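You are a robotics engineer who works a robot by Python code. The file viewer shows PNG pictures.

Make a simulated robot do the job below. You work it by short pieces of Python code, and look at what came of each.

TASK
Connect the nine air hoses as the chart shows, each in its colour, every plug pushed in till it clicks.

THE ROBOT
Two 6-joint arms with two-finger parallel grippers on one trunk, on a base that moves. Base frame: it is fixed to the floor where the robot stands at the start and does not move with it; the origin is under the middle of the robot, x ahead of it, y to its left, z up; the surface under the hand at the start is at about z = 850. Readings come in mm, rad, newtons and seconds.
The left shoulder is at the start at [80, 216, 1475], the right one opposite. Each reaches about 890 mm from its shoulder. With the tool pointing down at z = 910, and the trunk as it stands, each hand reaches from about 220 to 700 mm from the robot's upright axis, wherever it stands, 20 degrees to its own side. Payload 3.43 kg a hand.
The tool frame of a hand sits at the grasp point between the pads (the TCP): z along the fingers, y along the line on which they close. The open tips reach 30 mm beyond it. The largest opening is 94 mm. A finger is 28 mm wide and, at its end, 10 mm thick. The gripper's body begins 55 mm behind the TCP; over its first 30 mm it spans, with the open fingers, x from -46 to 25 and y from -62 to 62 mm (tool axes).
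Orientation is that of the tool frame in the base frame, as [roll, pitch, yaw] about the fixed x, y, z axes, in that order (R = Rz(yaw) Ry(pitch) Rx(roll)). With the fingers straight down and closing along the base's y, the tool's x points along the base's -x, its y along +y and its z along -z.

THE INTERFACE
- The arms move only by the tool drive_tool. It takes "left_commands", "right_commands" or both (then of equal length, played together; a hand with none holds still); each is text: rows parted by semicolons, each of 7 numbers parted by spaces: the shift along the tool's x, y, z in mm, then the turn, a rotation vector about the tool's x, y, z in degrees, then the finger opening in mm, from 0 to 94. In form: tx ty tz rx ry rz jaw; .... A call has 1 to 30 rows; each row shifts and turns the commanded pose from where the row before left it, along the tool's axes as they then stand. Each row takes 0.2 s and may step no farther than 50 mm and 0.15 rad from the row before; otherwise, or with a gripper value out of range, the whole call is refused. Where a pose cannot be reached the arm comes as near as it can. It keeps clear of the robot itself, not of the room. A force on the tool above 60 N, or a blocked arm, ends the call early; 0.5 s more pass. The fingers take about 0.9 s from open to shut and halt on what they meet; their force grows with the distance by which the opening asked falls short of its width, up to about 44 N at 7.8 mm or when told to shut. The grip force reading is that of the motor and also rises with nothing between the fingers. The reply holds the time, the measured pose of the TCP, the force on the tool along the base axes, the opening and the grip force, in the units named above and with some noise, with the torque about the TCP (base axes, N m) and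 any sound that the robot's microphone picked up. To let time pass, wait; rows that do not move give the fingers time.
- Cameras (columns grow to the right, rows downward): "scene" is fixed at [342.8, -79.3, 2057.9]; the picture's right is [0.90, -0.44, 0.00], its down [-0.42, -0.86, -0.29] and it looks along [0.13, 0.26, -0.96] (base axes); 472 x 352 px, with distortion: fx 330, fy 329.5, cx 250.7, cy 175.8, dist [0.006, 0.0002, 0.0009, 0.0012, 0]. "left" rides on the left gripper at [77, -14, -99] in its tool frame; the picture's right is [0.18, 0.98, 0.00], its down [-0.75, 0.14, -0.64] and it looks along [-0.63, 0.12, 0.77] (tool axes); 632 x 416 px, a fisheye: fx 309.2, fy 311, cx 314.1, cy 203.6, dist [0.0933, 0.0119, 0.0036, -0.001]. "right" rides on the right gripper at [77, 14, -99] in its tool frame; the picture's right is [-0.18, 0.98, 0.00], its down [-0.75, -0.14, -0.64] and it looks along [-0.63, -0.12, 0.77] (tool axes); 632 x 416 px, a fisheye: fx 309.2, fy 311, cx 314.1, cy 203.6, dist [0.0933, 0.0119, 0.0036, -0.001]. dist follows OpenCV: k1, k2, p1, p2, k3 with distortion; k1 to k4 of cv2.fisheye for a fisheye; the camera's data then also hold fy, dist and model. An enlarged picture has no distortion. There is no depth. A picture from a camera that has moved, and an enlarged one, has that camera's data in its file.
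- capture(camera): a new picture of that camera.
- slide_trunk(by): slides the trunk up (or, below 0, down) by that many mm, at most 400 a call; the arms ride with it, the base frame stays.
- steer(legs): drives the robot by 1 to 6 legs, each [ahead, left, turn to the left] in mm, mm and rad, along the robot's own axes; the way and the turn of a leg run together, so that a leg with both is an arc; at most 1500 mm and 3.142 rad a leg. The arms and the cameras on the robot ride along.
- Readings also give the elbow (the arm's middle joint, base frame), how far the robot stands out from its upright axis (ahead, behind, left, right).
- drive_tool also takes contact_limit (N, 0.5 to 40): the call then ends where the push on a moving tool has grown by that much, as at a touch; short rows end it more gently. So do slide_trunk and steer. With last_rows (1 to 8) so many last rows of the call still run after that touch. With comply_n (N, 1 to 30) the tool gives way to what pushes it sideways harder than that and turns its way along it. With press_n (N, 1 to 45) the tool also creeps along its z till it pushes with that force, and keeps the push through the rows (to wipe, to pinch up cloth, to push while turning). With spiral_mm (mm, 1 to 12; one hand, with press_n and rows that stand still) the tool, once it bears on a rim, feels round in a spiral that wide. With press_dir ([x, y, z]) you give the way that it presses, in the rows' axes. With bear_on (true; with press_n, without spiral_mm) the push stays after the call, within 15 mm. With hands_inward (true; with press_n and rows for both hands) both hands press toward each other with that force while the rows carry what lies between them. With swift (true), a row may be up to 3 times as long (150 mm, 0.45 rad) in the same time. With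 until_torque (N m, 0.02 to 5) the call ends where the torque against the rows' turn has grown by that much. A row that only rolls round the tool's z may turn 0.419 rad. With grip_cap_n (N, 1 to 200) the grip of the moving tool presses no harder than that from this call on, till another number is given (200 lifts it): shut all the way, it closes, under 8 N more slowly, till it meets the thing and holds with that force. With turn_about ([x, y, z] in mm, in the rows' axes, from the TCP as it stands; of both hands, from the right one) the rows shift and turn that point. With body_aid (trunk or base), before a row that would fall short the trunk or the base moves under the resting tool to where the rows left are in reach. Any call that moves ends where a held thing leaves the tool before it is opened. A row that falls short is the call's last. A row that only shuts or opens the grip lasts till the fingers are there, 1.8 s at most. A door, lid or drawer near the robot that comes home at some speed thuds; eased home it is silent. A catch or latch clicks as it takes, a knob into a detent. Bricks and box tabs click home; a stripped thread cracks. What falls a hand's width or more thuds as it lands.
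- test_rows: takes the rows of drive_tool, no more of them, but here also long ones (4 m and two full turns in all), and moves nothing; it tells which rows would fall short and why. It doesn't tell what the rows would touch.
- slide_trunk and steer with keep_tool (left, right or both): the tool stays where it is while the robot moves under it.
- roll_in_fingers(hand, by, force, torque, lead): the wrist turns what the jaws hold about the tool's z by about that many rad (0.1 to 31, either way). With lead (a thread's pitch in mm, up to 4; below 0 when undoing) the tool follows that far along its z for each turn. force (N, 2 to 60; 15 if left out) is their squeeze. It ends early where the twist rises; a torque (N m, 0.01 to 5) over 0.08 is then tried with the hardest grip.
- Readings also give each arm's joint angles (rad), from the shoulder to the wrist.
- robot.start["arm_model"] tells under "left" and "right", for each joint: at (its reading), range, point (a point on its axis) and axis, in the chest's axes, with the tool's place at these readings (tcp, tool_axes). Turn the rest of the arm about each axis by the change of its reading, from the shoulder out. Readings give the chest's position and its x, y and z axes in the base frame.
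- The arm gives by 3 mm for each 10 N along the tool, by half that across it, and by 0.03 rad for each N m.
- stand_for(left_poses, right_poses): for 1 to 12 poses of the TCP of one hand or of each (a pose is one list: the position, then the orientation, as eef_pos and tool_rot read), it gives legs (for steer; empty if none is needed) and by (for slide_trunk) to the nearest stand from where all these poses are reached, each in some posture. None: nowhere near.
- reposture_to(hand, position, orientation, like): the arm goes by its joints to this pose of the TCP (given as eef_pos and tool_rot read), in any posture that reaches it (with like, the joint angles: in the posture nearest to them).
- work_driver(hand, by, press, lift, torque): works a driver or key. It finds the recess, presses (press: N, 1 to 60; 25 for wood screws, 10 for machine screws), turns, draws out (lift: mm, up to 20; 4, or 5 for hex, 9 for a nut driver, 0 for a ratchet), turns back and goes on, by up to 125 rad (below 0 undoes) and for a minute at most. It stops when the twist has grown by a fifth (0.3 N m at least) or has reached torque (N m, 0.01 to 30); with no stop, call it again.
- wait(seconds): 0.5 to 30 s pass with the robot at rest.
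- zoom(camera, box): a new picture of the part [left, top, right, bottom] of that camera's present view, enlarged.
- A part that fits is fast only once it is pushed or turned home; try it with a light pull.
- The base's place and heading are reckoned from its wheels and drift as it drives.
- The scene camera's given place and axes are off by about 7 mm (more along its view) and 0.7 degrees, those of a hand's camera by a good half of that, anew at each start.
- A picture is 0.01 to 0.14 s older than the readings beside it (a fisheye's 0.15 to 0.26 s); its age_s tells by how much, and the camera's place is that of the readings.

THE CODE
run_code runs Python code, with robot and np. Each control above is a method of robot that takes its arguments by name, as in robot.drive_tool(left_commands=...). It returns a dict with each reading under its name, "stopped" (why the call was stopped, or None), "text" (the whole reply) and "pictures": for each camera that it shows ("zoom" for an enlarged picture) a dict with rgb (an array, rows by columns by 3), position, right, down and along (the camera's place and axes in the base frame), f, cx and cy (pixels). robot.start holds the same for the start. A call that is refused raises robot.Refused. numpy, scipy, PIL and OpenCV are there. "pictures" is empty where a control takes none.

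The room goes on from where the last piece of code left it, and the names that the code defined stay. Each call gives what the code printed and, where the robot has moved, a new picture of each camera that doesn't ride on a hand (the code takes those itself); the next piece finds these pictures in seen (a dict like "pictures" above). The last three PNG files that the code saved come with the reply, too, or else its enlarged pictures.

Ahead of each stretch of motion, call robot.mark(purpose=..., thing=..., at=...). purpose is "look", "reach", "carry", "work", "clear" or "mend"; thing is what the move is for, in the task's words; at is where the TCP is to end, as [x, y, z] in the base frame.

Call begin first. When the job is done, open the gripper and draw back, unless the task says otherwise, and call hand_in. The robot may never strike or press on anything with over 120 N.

Request:
begin()

```text
The code runs in /workdir/runs/start0.
clock: 0.0
left_eef_pos: [323.7, 399.4, 1000.1]
left_tool_rot: [-3.141, -0.001, -3.14]
left_ft_force: [0.3, 0.1, 0.4]
left_wrist_torque: [0.04, 0.02, 0.0]
left_gripper_width: 94.3
left_grip_force: 0.0
left_joint angles: [0.649, -0.105, 0.0, 2.091, 0.0, -1.986, -0.648]
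left_elbow: [80.7, 217.0, 1112.5]
right_eef_pos: [525.8, 78.0, 999.7]
right_tool_rot: [3.141, 0.001, 3.14]
right_ft_force: [-0.3, -0.3, -0.1]
right_wrist_torque: [0.01, 0.03, 0.0]
right_gripper_width: 93.9
right_grip_force: 0.0
right_joint angles: [-0.581, 0.527, 0.0, 1.236, 0.0, -1.763, 0.581]
right_elbow: [259.0, -99.7, 1182.0]
trunk travel left (down, up): [-806.0, 34.0]
robot x, y, heading: [0.8, 0.2, 0.006]
stands out: [578.0, 332.0, 462.0, 312.0]
chest position: [0.2, 0.3, 1475.1]
chest axes: [[1.0, 0.0, -0.0002], [0.0, 1.0, -0.0001], [0.0002, 0.0001, 1.0]]
at 0 s; pictures: scene
```

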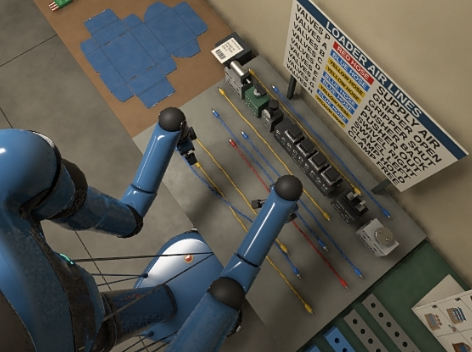

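```python
from PIL import Image
import cv2, json
def save(p,name,scale=1):
    im=Image.fromarray(p['rgb'])
    if scale!=1: im=im.resize((int(im.width*scale),int(im.height*scale)),Image.LANCZOS)
    im.save(name)
print(robot.start.keys())
print({k:v for k,v in robot.start.items() if k not in('pictures','text')})
print({k:v for k,v in robot.start['pictures']['scene'].items() if k!='rgb'})
r=robot.zoom(camera='scene',box=[270,0,472,200])
p=r['pictures']['zoom']; print(p['rgb'].shape,{k:v for k,v in p.items() if k!='rgb'})
save(p,'a.png')
r=robot.capture(camera='left'); save(r['pictures']['left'],'b.png',2); L0=r['pictures']['left']
r=robot.capture(camera='right'); save(r['pictures']['right'],'c.png',2); R0=r['pictures']['right']
print({k:v for k,v in R0.items() if k!='rgb'})
```

```text
dict_keys(['stopped', 'text', 'clock', 'left_eef_pos', 'left_tool_rot', 'left_ft_force', 'left_wrist_torque', 'left_gripper_width', 'left_grip_force', 'left_joint angles', 'left_elbow', 'right_eef_pos', 'right_tool_rot', 'right_ft_force', 'right_wrist_torque', 'right_gripper_width', 'right_grip_force', 'right_joint angles', 'right_elbow', 'trunk travel left (down, up)', 'robot x, y, heading', 'stands out', 'chest position', 'chest axes', 'pictures', 'arm_model'])
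{'stopped': None, 'clock': 0.0, 'left_eef_pos': [323.7, 399.4, 1000.1], 'left_tool_rot': [-3.141, -0.001, -3.14], 'left_ft_force': [0.3, 0.1, 0.4], 'left_wrist_torque': [0.04, 0.02, 0.0], 'left_gripper_width': 94.3, 'left_grip_force': 0.0, 'left_joint angles': [0.649, -0.105, 0.0, 2.091, 0.0, -1.986, -0.648], 'left_elbow': [80.7, 217.0, 1112.5], 'right_eef_pos': [525.8, 78.0, 999.7], 'right_tool_rot': [3.141, 0.001, 3.14], 'right_ft_force': [-0.3, -0.3, -0.1], 'right_wrist_torque': [0.01, 0.03, 0.0], 'right_gripper_width': 93.9, 'right_grip_force': 0.0, 'right_joint angles': [-0.581, 0.527, 0.0, 1.236, 0.0, -1.763, 0.581], 'right_elbow': [259.0, -99.7, 1182.0], 'trunk travel left (down, up)': [-806.0, 34.0], 'robot x, y, heading': [0.8, 0.2, 0.006], 'stands out': [578.0, 332.0, 462.0, 312.0], 'chest position': [0.2, 0.3, 1475.1], 'chest axes': [[1.0, 0.0, -0.0002], [0.0, 1.0, -0.0001], [0.0002, 0.0001, 1.0]], 'arm_model': {'left': {'at': [0.64874, -0.10507, 0.0, 2.0916, 0.00052, -1.98584, -0.64769], 'range': [[-1.8675, 1.8675], [-1.15192, 2.16421], [0.0, 0.0], [0.03491, 2.56563], [-2.86234, 2.86234], [-2.00713, 2.00713], [-3.00197, 3.00197]], 'point': [[79.7, 215.5, 102.1], [79.7, 215.5, 0.2], [70.7, 208.6, -107.9], [78.8, 214.8, -364.1], [164.8, 280.0, -356.9], [322.2, 399.3, -269.6], [322.3, 399.3, -339.6]], 'axis': [[-0.0002, -0.0001, 1.0], [0.6042, -0.7969, 0.0], [0.0, 0.0, 0.0], [0.6042, -0.7969, 0.0], [-0.7289, -0.5527, -0.404], [0.604, -0.797, 0.0005], [-0.0009, -0.0001, 1.0]], 'slides': [False, False, False, False, False, False, False], 'tcp': [322.4, 399.4, -474.6], 'tool_axes': [[-1.0, -0.0008, -0.0009], [-0.0008, 1.0, 0.0001], [0.0009, 0.0001, -1.0]]}, 'right': {'at': [-0.58189, 0.52779, 0.0, 1.23552, 0.0, -1.76331, 0.58189], 'range': [[-1.8675, 1.8675], [-1.15192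, 2.16421], [0.0, 0.0], [0.03491, 2.56563], [-2.86234, 2.86234], [-2.00713, 2.00713], [-3.00197, 3.00197]], 'point': [[79.7, -215.8, 102.1], [79.7, -215.8, 0.2], [125.5, -185.7, -93.7], [259.0, -97.8, -294.2], [348.2, -39.1, -311.1], [525.3, 77.4, -269.7], [525.3, 77.4, -339.7]], 'axis': [[0.0002, 0.0001, -1.0], [0.5497, -0.8354, 0.0], [0.0, 0.0, 0.0], [0.5497, -0.8354, 0.0], [0.8199, 0.5395, 0.1915], [0.5496, -0.8354, 0.0001], [0.0002, 0.0, -1.0]], 'slides': [False, False, False, False, False, False, False], 'tcp': [525.3, 77.4, -474.7], 'tool_axes': [[-1.0, -0.0001, -0.0002], [-0.0001, 1.0, 0.0], [0.0002, 0.0, -1.0]]}}}
{'position': array([ 342.8,  -79.3, 2057.9]), 'right': array([ 0.898, -0.44 ,  0.   ]), 'down': array([-0.4211, -0.8593, -0.2904]), 'along': array([ 0.1278,  0.2607, -0.9569]), 'f': 330.0, 'cx': 250.7, 'cy': 175.8, 'fy': 329.5, 'dist': array([0.006 , 0.0002, 0.0009, 0.0012, 0.    ]), 'model': 'radial', 'age_s': 0.035}
(351, 472, 3) {'position': array([ 342.8,  -79.3, 2057.9]), 'right': array([ 0.898, -0.44 ,  0.   ]), 'down': array([-0.4211, -0.8593, -0.2904]), 'along': array([ 0.1278,  0.2607, -0.9569]), 'f': 578.2, 'cx': 32.3, 'cy': 308.2, 'age_s': 0.035}
{'position': array([ 447.9,   92.3, 1099.5]), 'right': array([1.850e-01, 9.827e-01, 7.000e-04]), 'down': array([ 0.754 , -0.1425,  0.6414]), 'along': array([ 0.6304, -0.1181, -0.7672]), 'f': 309.2, 'cx': 314.1, 'cy': 203.6, 'fy': 311.0, 'dist': array([ 0.0933,  0.0119,  0.0036, -0.001 ]), 'model': 'fisheye', 'age_s': 0.189}
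at 0 s; pictures: a.png, b.png, c.png
```

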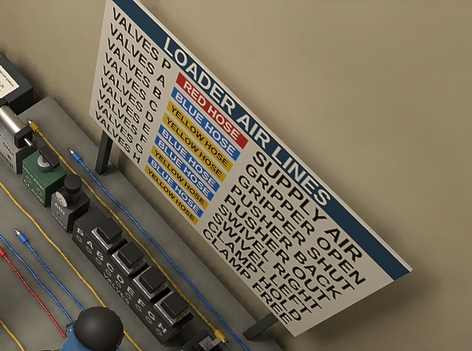

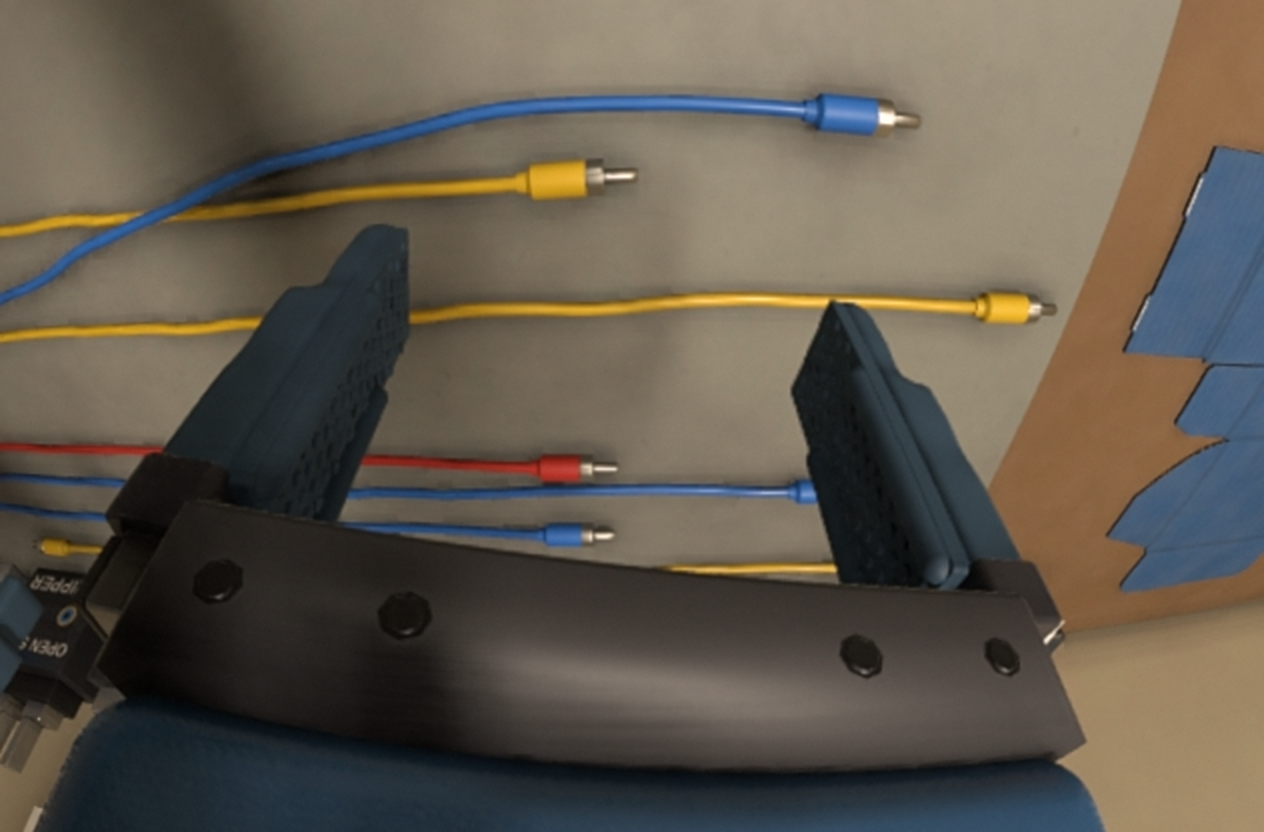

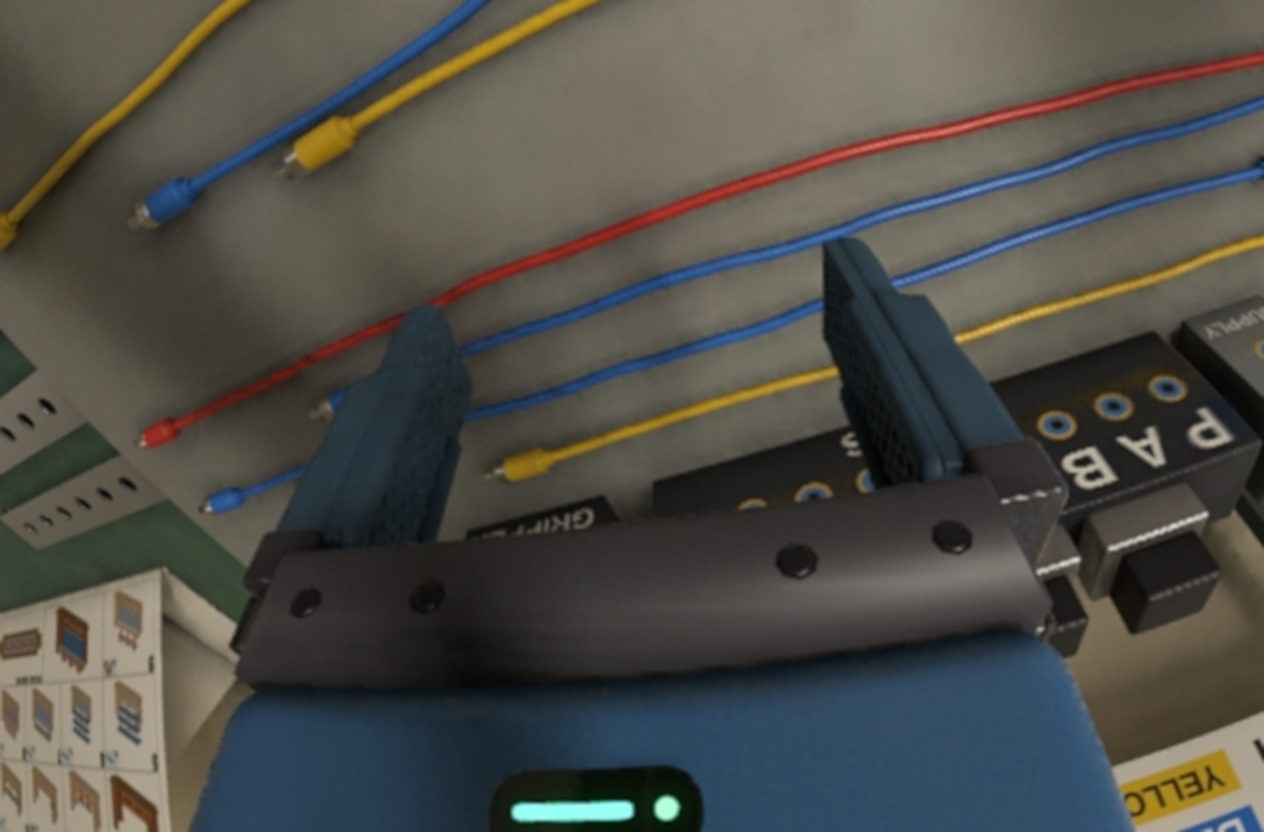

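```python
def z(cam,box,name,scale=2):
    p=robot.zoom(camera=cam,box=box)['pictures']['zoom']
    save(p,name,scale); return p
p1=z('scene',[285,0,385,100],'a.png',3)
p2=z('scene',[335,30,465,170],'b.png',3)
p3=z('scene',[215,40,335,150],'c.png',3)
```

```text
at 0 s; pictures: a.png, b.png, c.png
```

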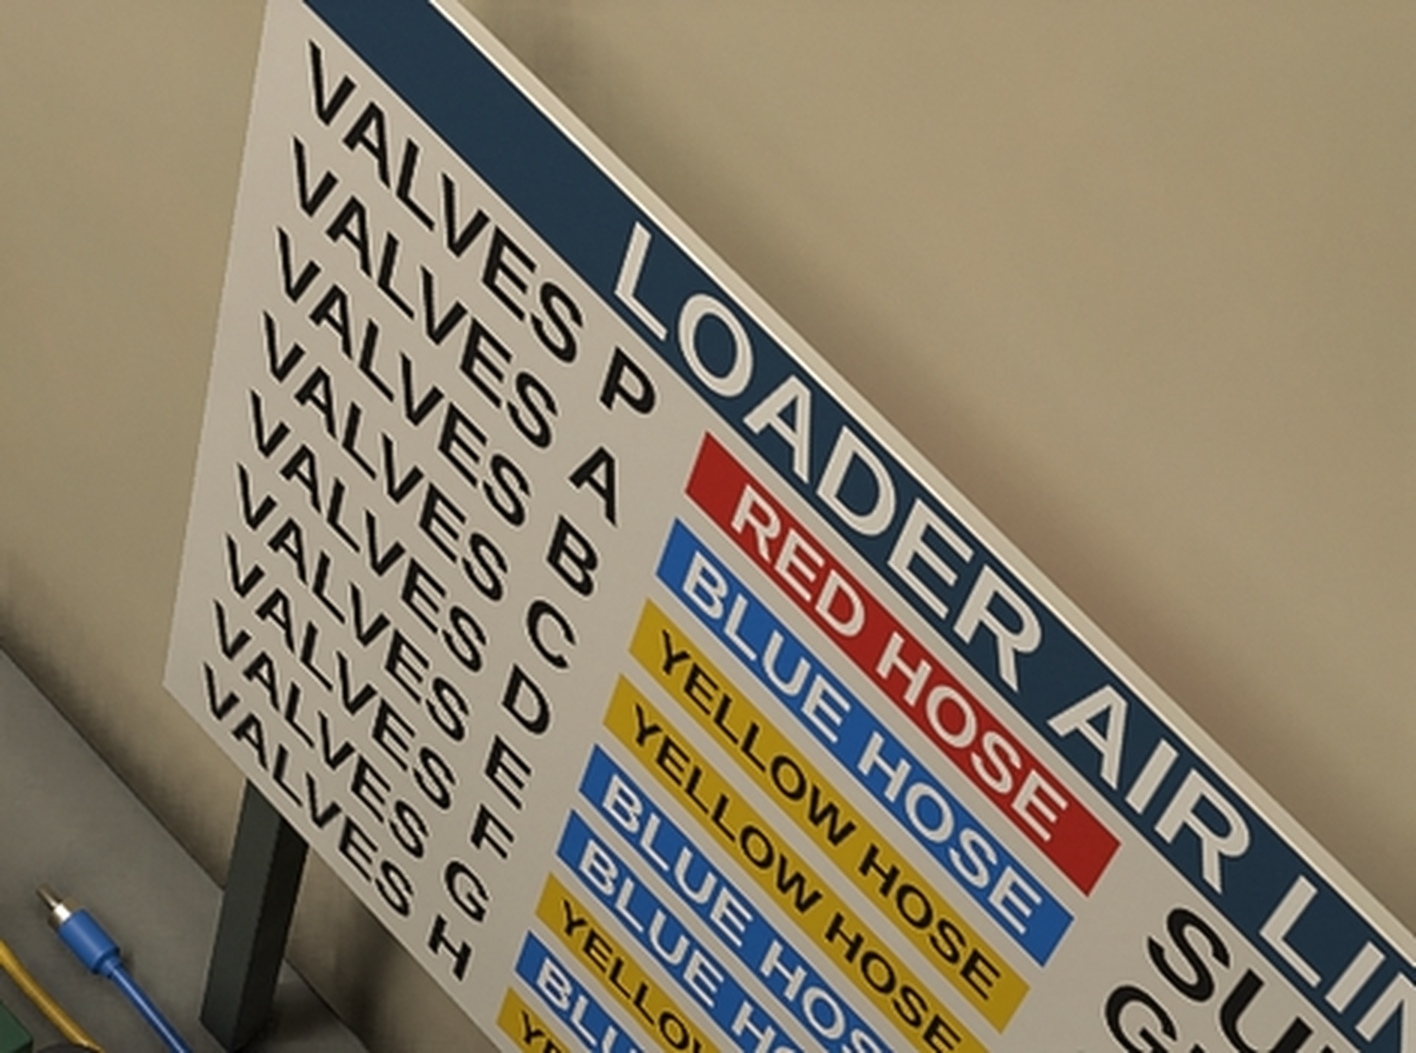

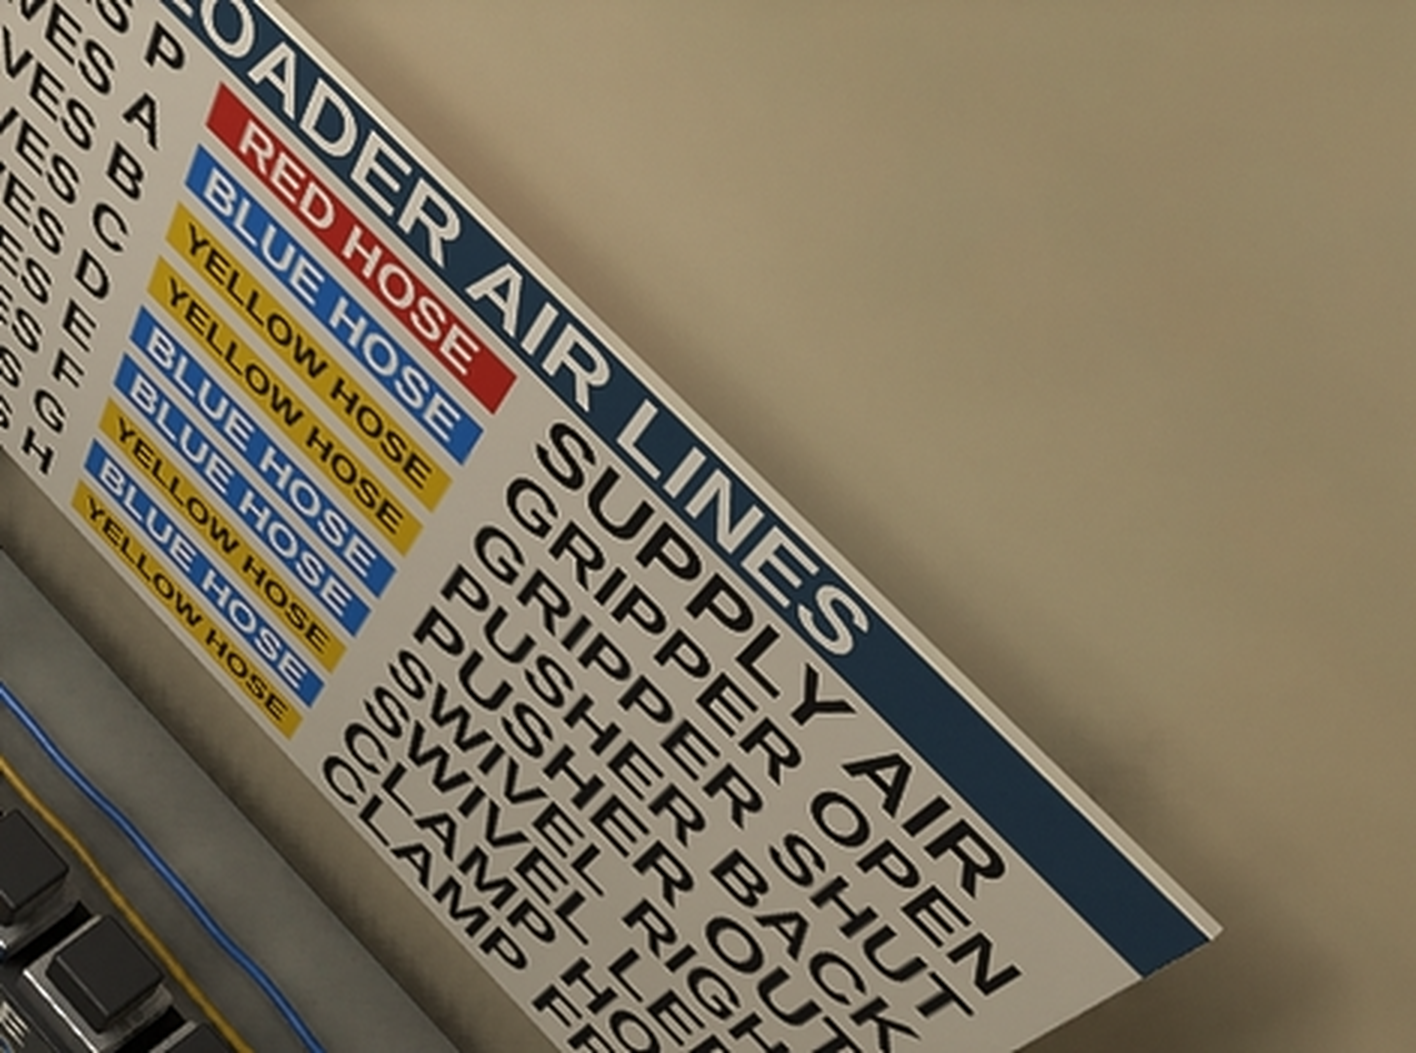

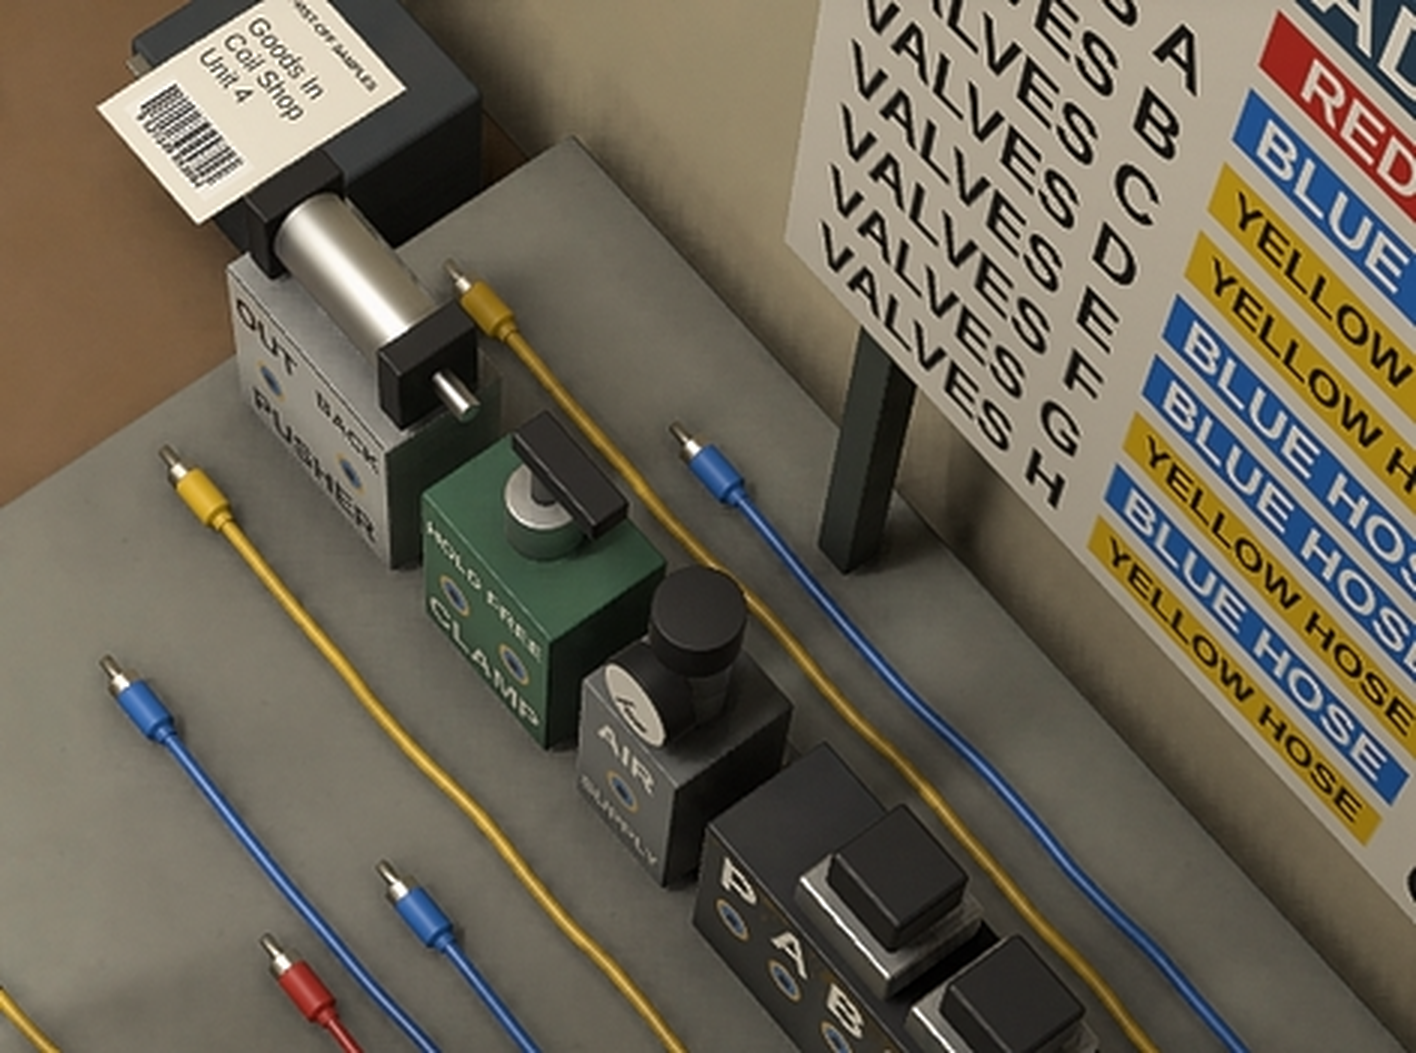

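```python
def proj(p,P):
    P=np.asarray(P,float); d=P-np.array(p['position'])
    x=d@np.array(p['right']); y=d@np.array(p['down']); zc=d@np.array(p['along'])
    f=p['f']; fy=p.get('fy',f); m=p.get('model')
    if m=='fisheye':
        r=np.hypot(x,y); th=np.arctan2(r,zc); k=p['dist']
        td=th*(1+k[0]*th**2+k[1]*th**4+k[2]*th**6+k[3]*th**8); s=td/np.maximum(r,1e-9)
        return np.stack([f*x*s+p['cx'],fy*y*s+p['cy']],-1)
    a=x/zc;b=y/zc
    if m=='radial':
        k=p['dist']; r2=a*a+b*b; c=1+k[0]*r2+k[1]*r2**2+k[4]*r2**3
        a,b=a*c+2*k[2]*a*b+k[3]*(r2+2*a*a), b*c+k[2]*(r2+2*b*b)+2*k[3]*a*b
    return np.stack([f*a+p['cx'],fy*b+p['cy']],-1)
def ray(p,u,v):
    f=p['f']; fy=p.get('fy',f); m=p.get('model')
    a=(u-p['cx'])/f; b=(v-p['cy'])/fy
    if m=='fisheye':
        td=np.hypot(a,b); th=td; k=p['dist']
        for _ in range(20): th=td/(1+k[0]*th**2+k[1]*th**4+k[2]*th**6+k[3]*th**8)
        s=np.sin(th)/max(td,1e-9); d=np.array([a*s,b*s,np.cos(th)])
    elif m=='radial':
        q=cv2.undistortPoints(np.array([[[a,b]]],float),np.eye(3),np.array(p['dist']))[0,0]; d=np.array([q[0],q[1],1])
    else: d=np.array([a,b,1.])
    D=d[0]*np.array(p['right'])+d[1]*np.array(p['down'])+d[2]*np.array(p['along'])
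    return np.array(p['position'],float),D/np.linalg.norm(D)
def hitz(p,u,v,zz):
    o,d=ray(p,u,v); return o+d*(zz-o[2])/d[2]
def scene_tiles(x0=130,y0=30,x1=440,y1=352,w=80,h=60):
    T=[]
    for yy in list(range(y0,y1-h,h-8))+[y1-h]:
        for xx in list(range(x0,x1-w,w-8))+[x1-w]:
            T.append(robot.zoom(camera='scene',box=[xx,yy,xx+w,yy+h])['pictures']['zoom'])
    return T
def render(tiles,G):
    out=np.zeros(G.shape[:2]+(3,),np.float32); W=np.zeros(G.shape[:2],np.float32)
    for p in tiles:
        uv=proj(p,G).astype(np.float32); H_,W_=p['rgb'].shape[:2]
        w=np.clip(np.minimum(np.minimum(uv[...,0],W_-1-uv[...,0]),np.minimum(uv[...,1],H_-1-uv[...,1])),0,30)
        if w.max()<=0: continue
        im=cv2.remap(p['rgb'],uv[...,0],uv[...,1],cv2.INTER_CUBIC)
        out+=im*w[...,None]; W+=w
    return (out/np.maximum(W,1e-6)[...,None]).clip(0,255).astype(np.uint8)
def topview(tiles,zz,xr=(150,950),yr=(-400,700),s=1.4,grid=100):
    xs=xr[1]-np.arange(int((xr[1]-xr[0])*s))/s; ys=yr[1]-np.arange(int((yr[1]-yr[0])*s))/s
    G=np.stack(np.broadcast_arrays(xs[:,None],ys[None,:],zz),-1).astype(float)
    im=render(tiles,G).copy()
    if grid:
        for x in range(int(np.ceil(xr[0]/grid))*grid,int(xr[1]),grid):
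            v=int((xr[1]-x)*s); cv2.line(im,(0,v),(12,v),(255,255,255),1); cv2.putText(im,str(x),(14,v+4),0,0.45,(255,255,255),1)
            for y in range(int(np.ceil(yr[0]/grid))*grid,int(yr[1]),grid):
                u=int((yr[1]-y)*s); cv2.drawMarker(im,(u,v),(255,255,255),cv2.MARKER_CROSS,7,1)
        for y in range(int(np.ceil(yr[0]/grid))*grid,int(yr[1]),grid):
            u=int((yr[1]-y)*s); cv2.line(im,(u,0),(u,12),(255,255,255),1); cv2.putText(im,str(y),(u-12,26),0,0.45,(255,255,255),1)
    return im
T0=scene_tiles(130,0,472,352)
print(len(T0),T0[0]['f'])
Image.fromarray(topview(T0,857)).save('a.png')
p2=z('scene',[280,110,400,200],'b.png',3)
p3=z('scene',[320,170,420,270],'c.png',3)
```

```text
35 1929.1
at 0 s; pictures: a.png, b.png, c.png
```

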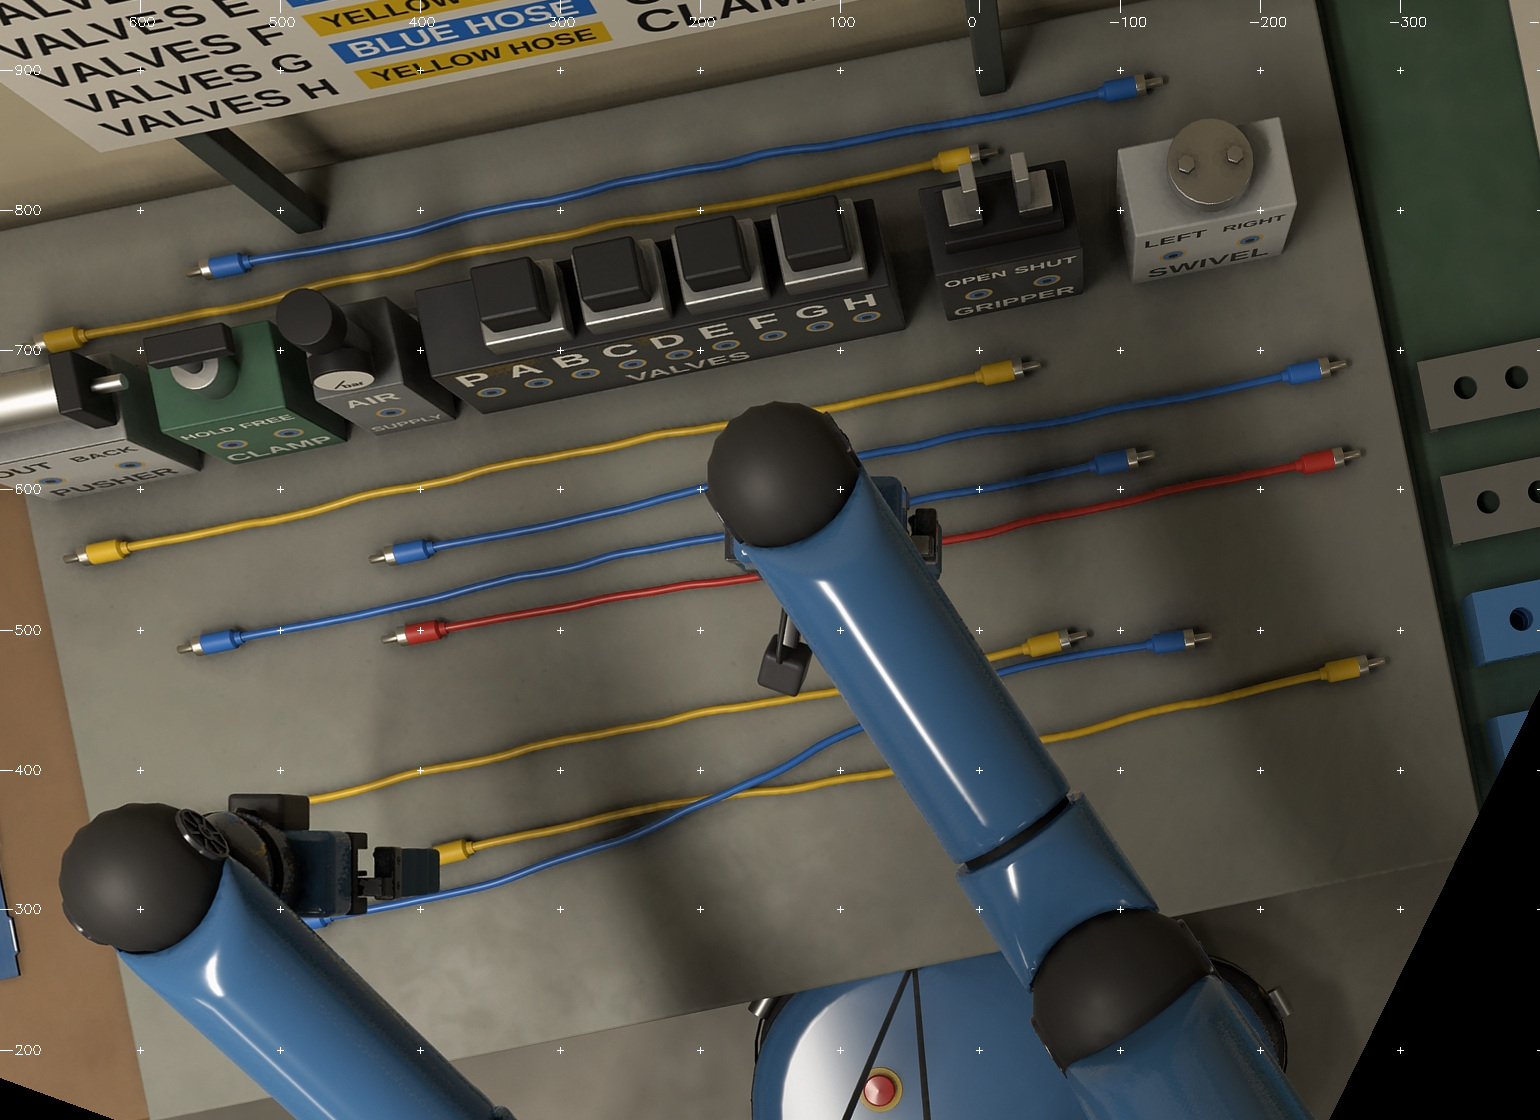

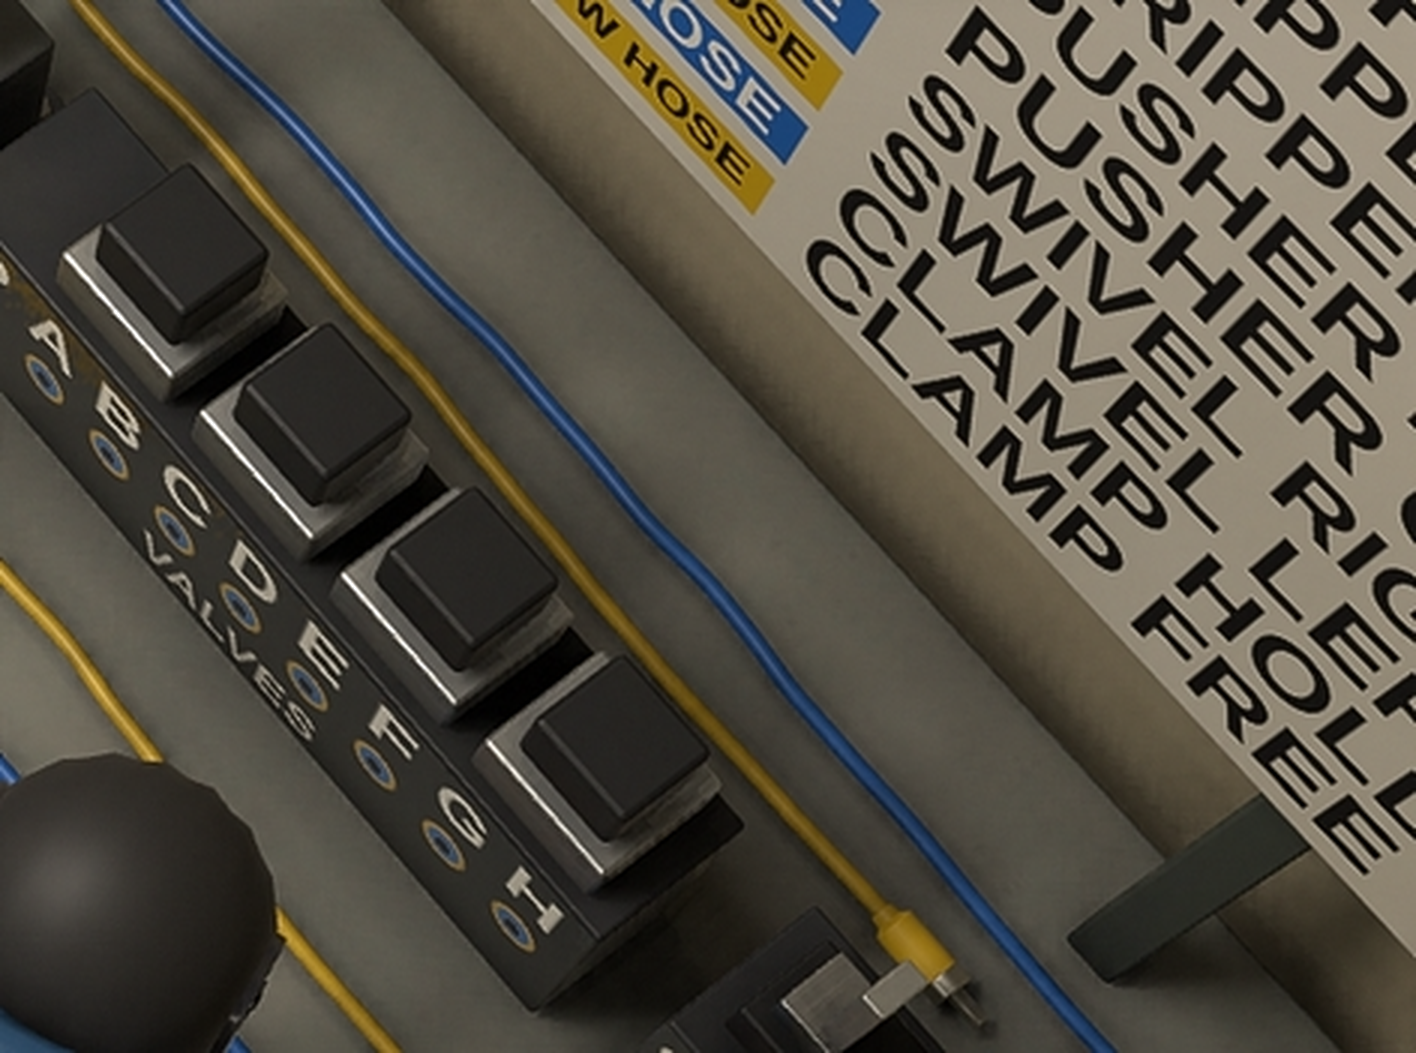

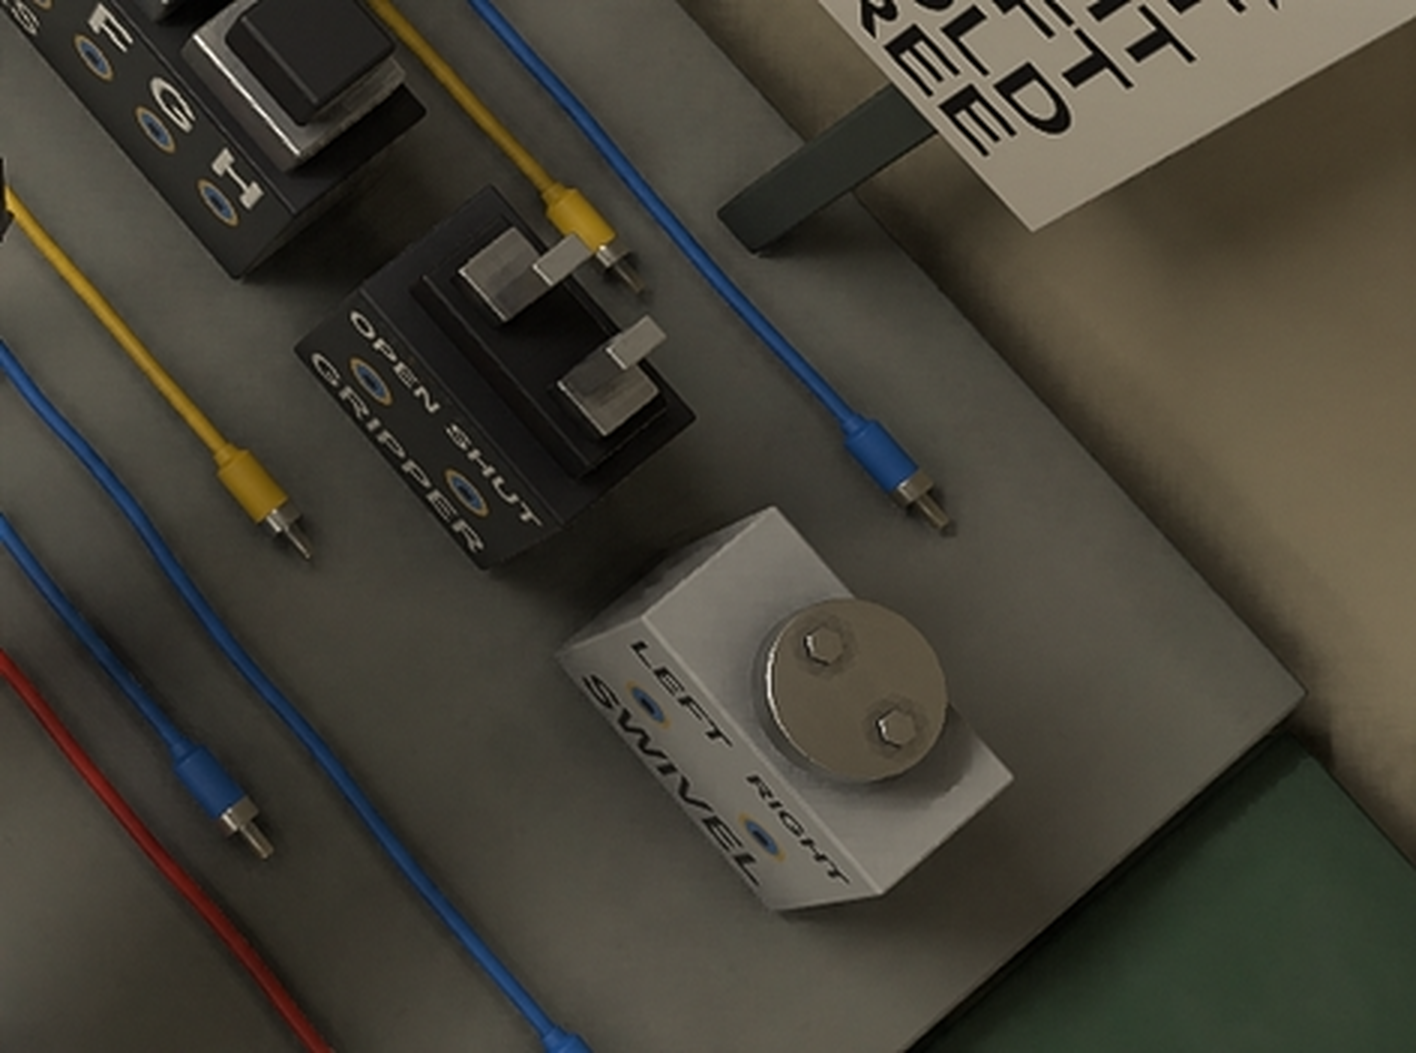

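```python
TH=np.radians(11.3)
def axes(): 
    return np.array([np.cos(TH),np.sin(TH),0]),np.array([-np.sin(TH),np.cos(TH),0]),np.array([0,0,1.])
EN,EU,EZ=axes()
def W(n,u,zz): return np.asarray(n)[...,None]*EN+np.asarray(u)[...,None]*EU+np.asarray(zz)[...,None]*EZ
def NUZ(P): P=np.asarray(P,float); return np.stack([P@EN,P@EU,P@EZ],-1)
def frontview(tiles,n,ur,zr,s,grid=50):
    us=ur[1]-np.arange(int((ur[1]-ur[0])*s))/s; zs=zr[1]-np.arange(int((zr[1]-zr[0])*s))/s
    nn,uu,zz=np.broadcast_arrays(float(n),us[None,:],zs[:,None])
    im=render(tiles,W(nn,uu,zz)).copy()
    if grid:
        for u in range(int(np.ceil(ur[0]/grid))*grid,int(ur[1]),grid):
            c=int((ur[1]-u)*s); cv2.line(im,(c,0),(c,10),(255,0,255),1); cv2.putText(im,str(u),(c-12,22),0,0.4,(255,0,255),1)
        for q in range(int(np.ceil(zr[0]/grid))*grid,int(zr[1]),grid):
            c=int((zr[1]-q)*s); cv2.line(im,(0,c),(10,c),(255,0,255),1); cv2.putText(im,str(q),(12,c+4),0,0.4,(255,0,255),1)
    return im
Image.fromarray(frontview(T0,865,(-350,450),(830,1450),1.6)).save('a.png')
Image.fromarray(np.vstack([frontview(T0,713,(80,580),(830,1060),3),frontview(T0,713,(-400,100),(830,1060),3)])).save('b.png')
p=z('scene',[150,100,220,175],'c.png',3)
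```

```text
at 0 s; pictures: a.png, b.png, c.png
```

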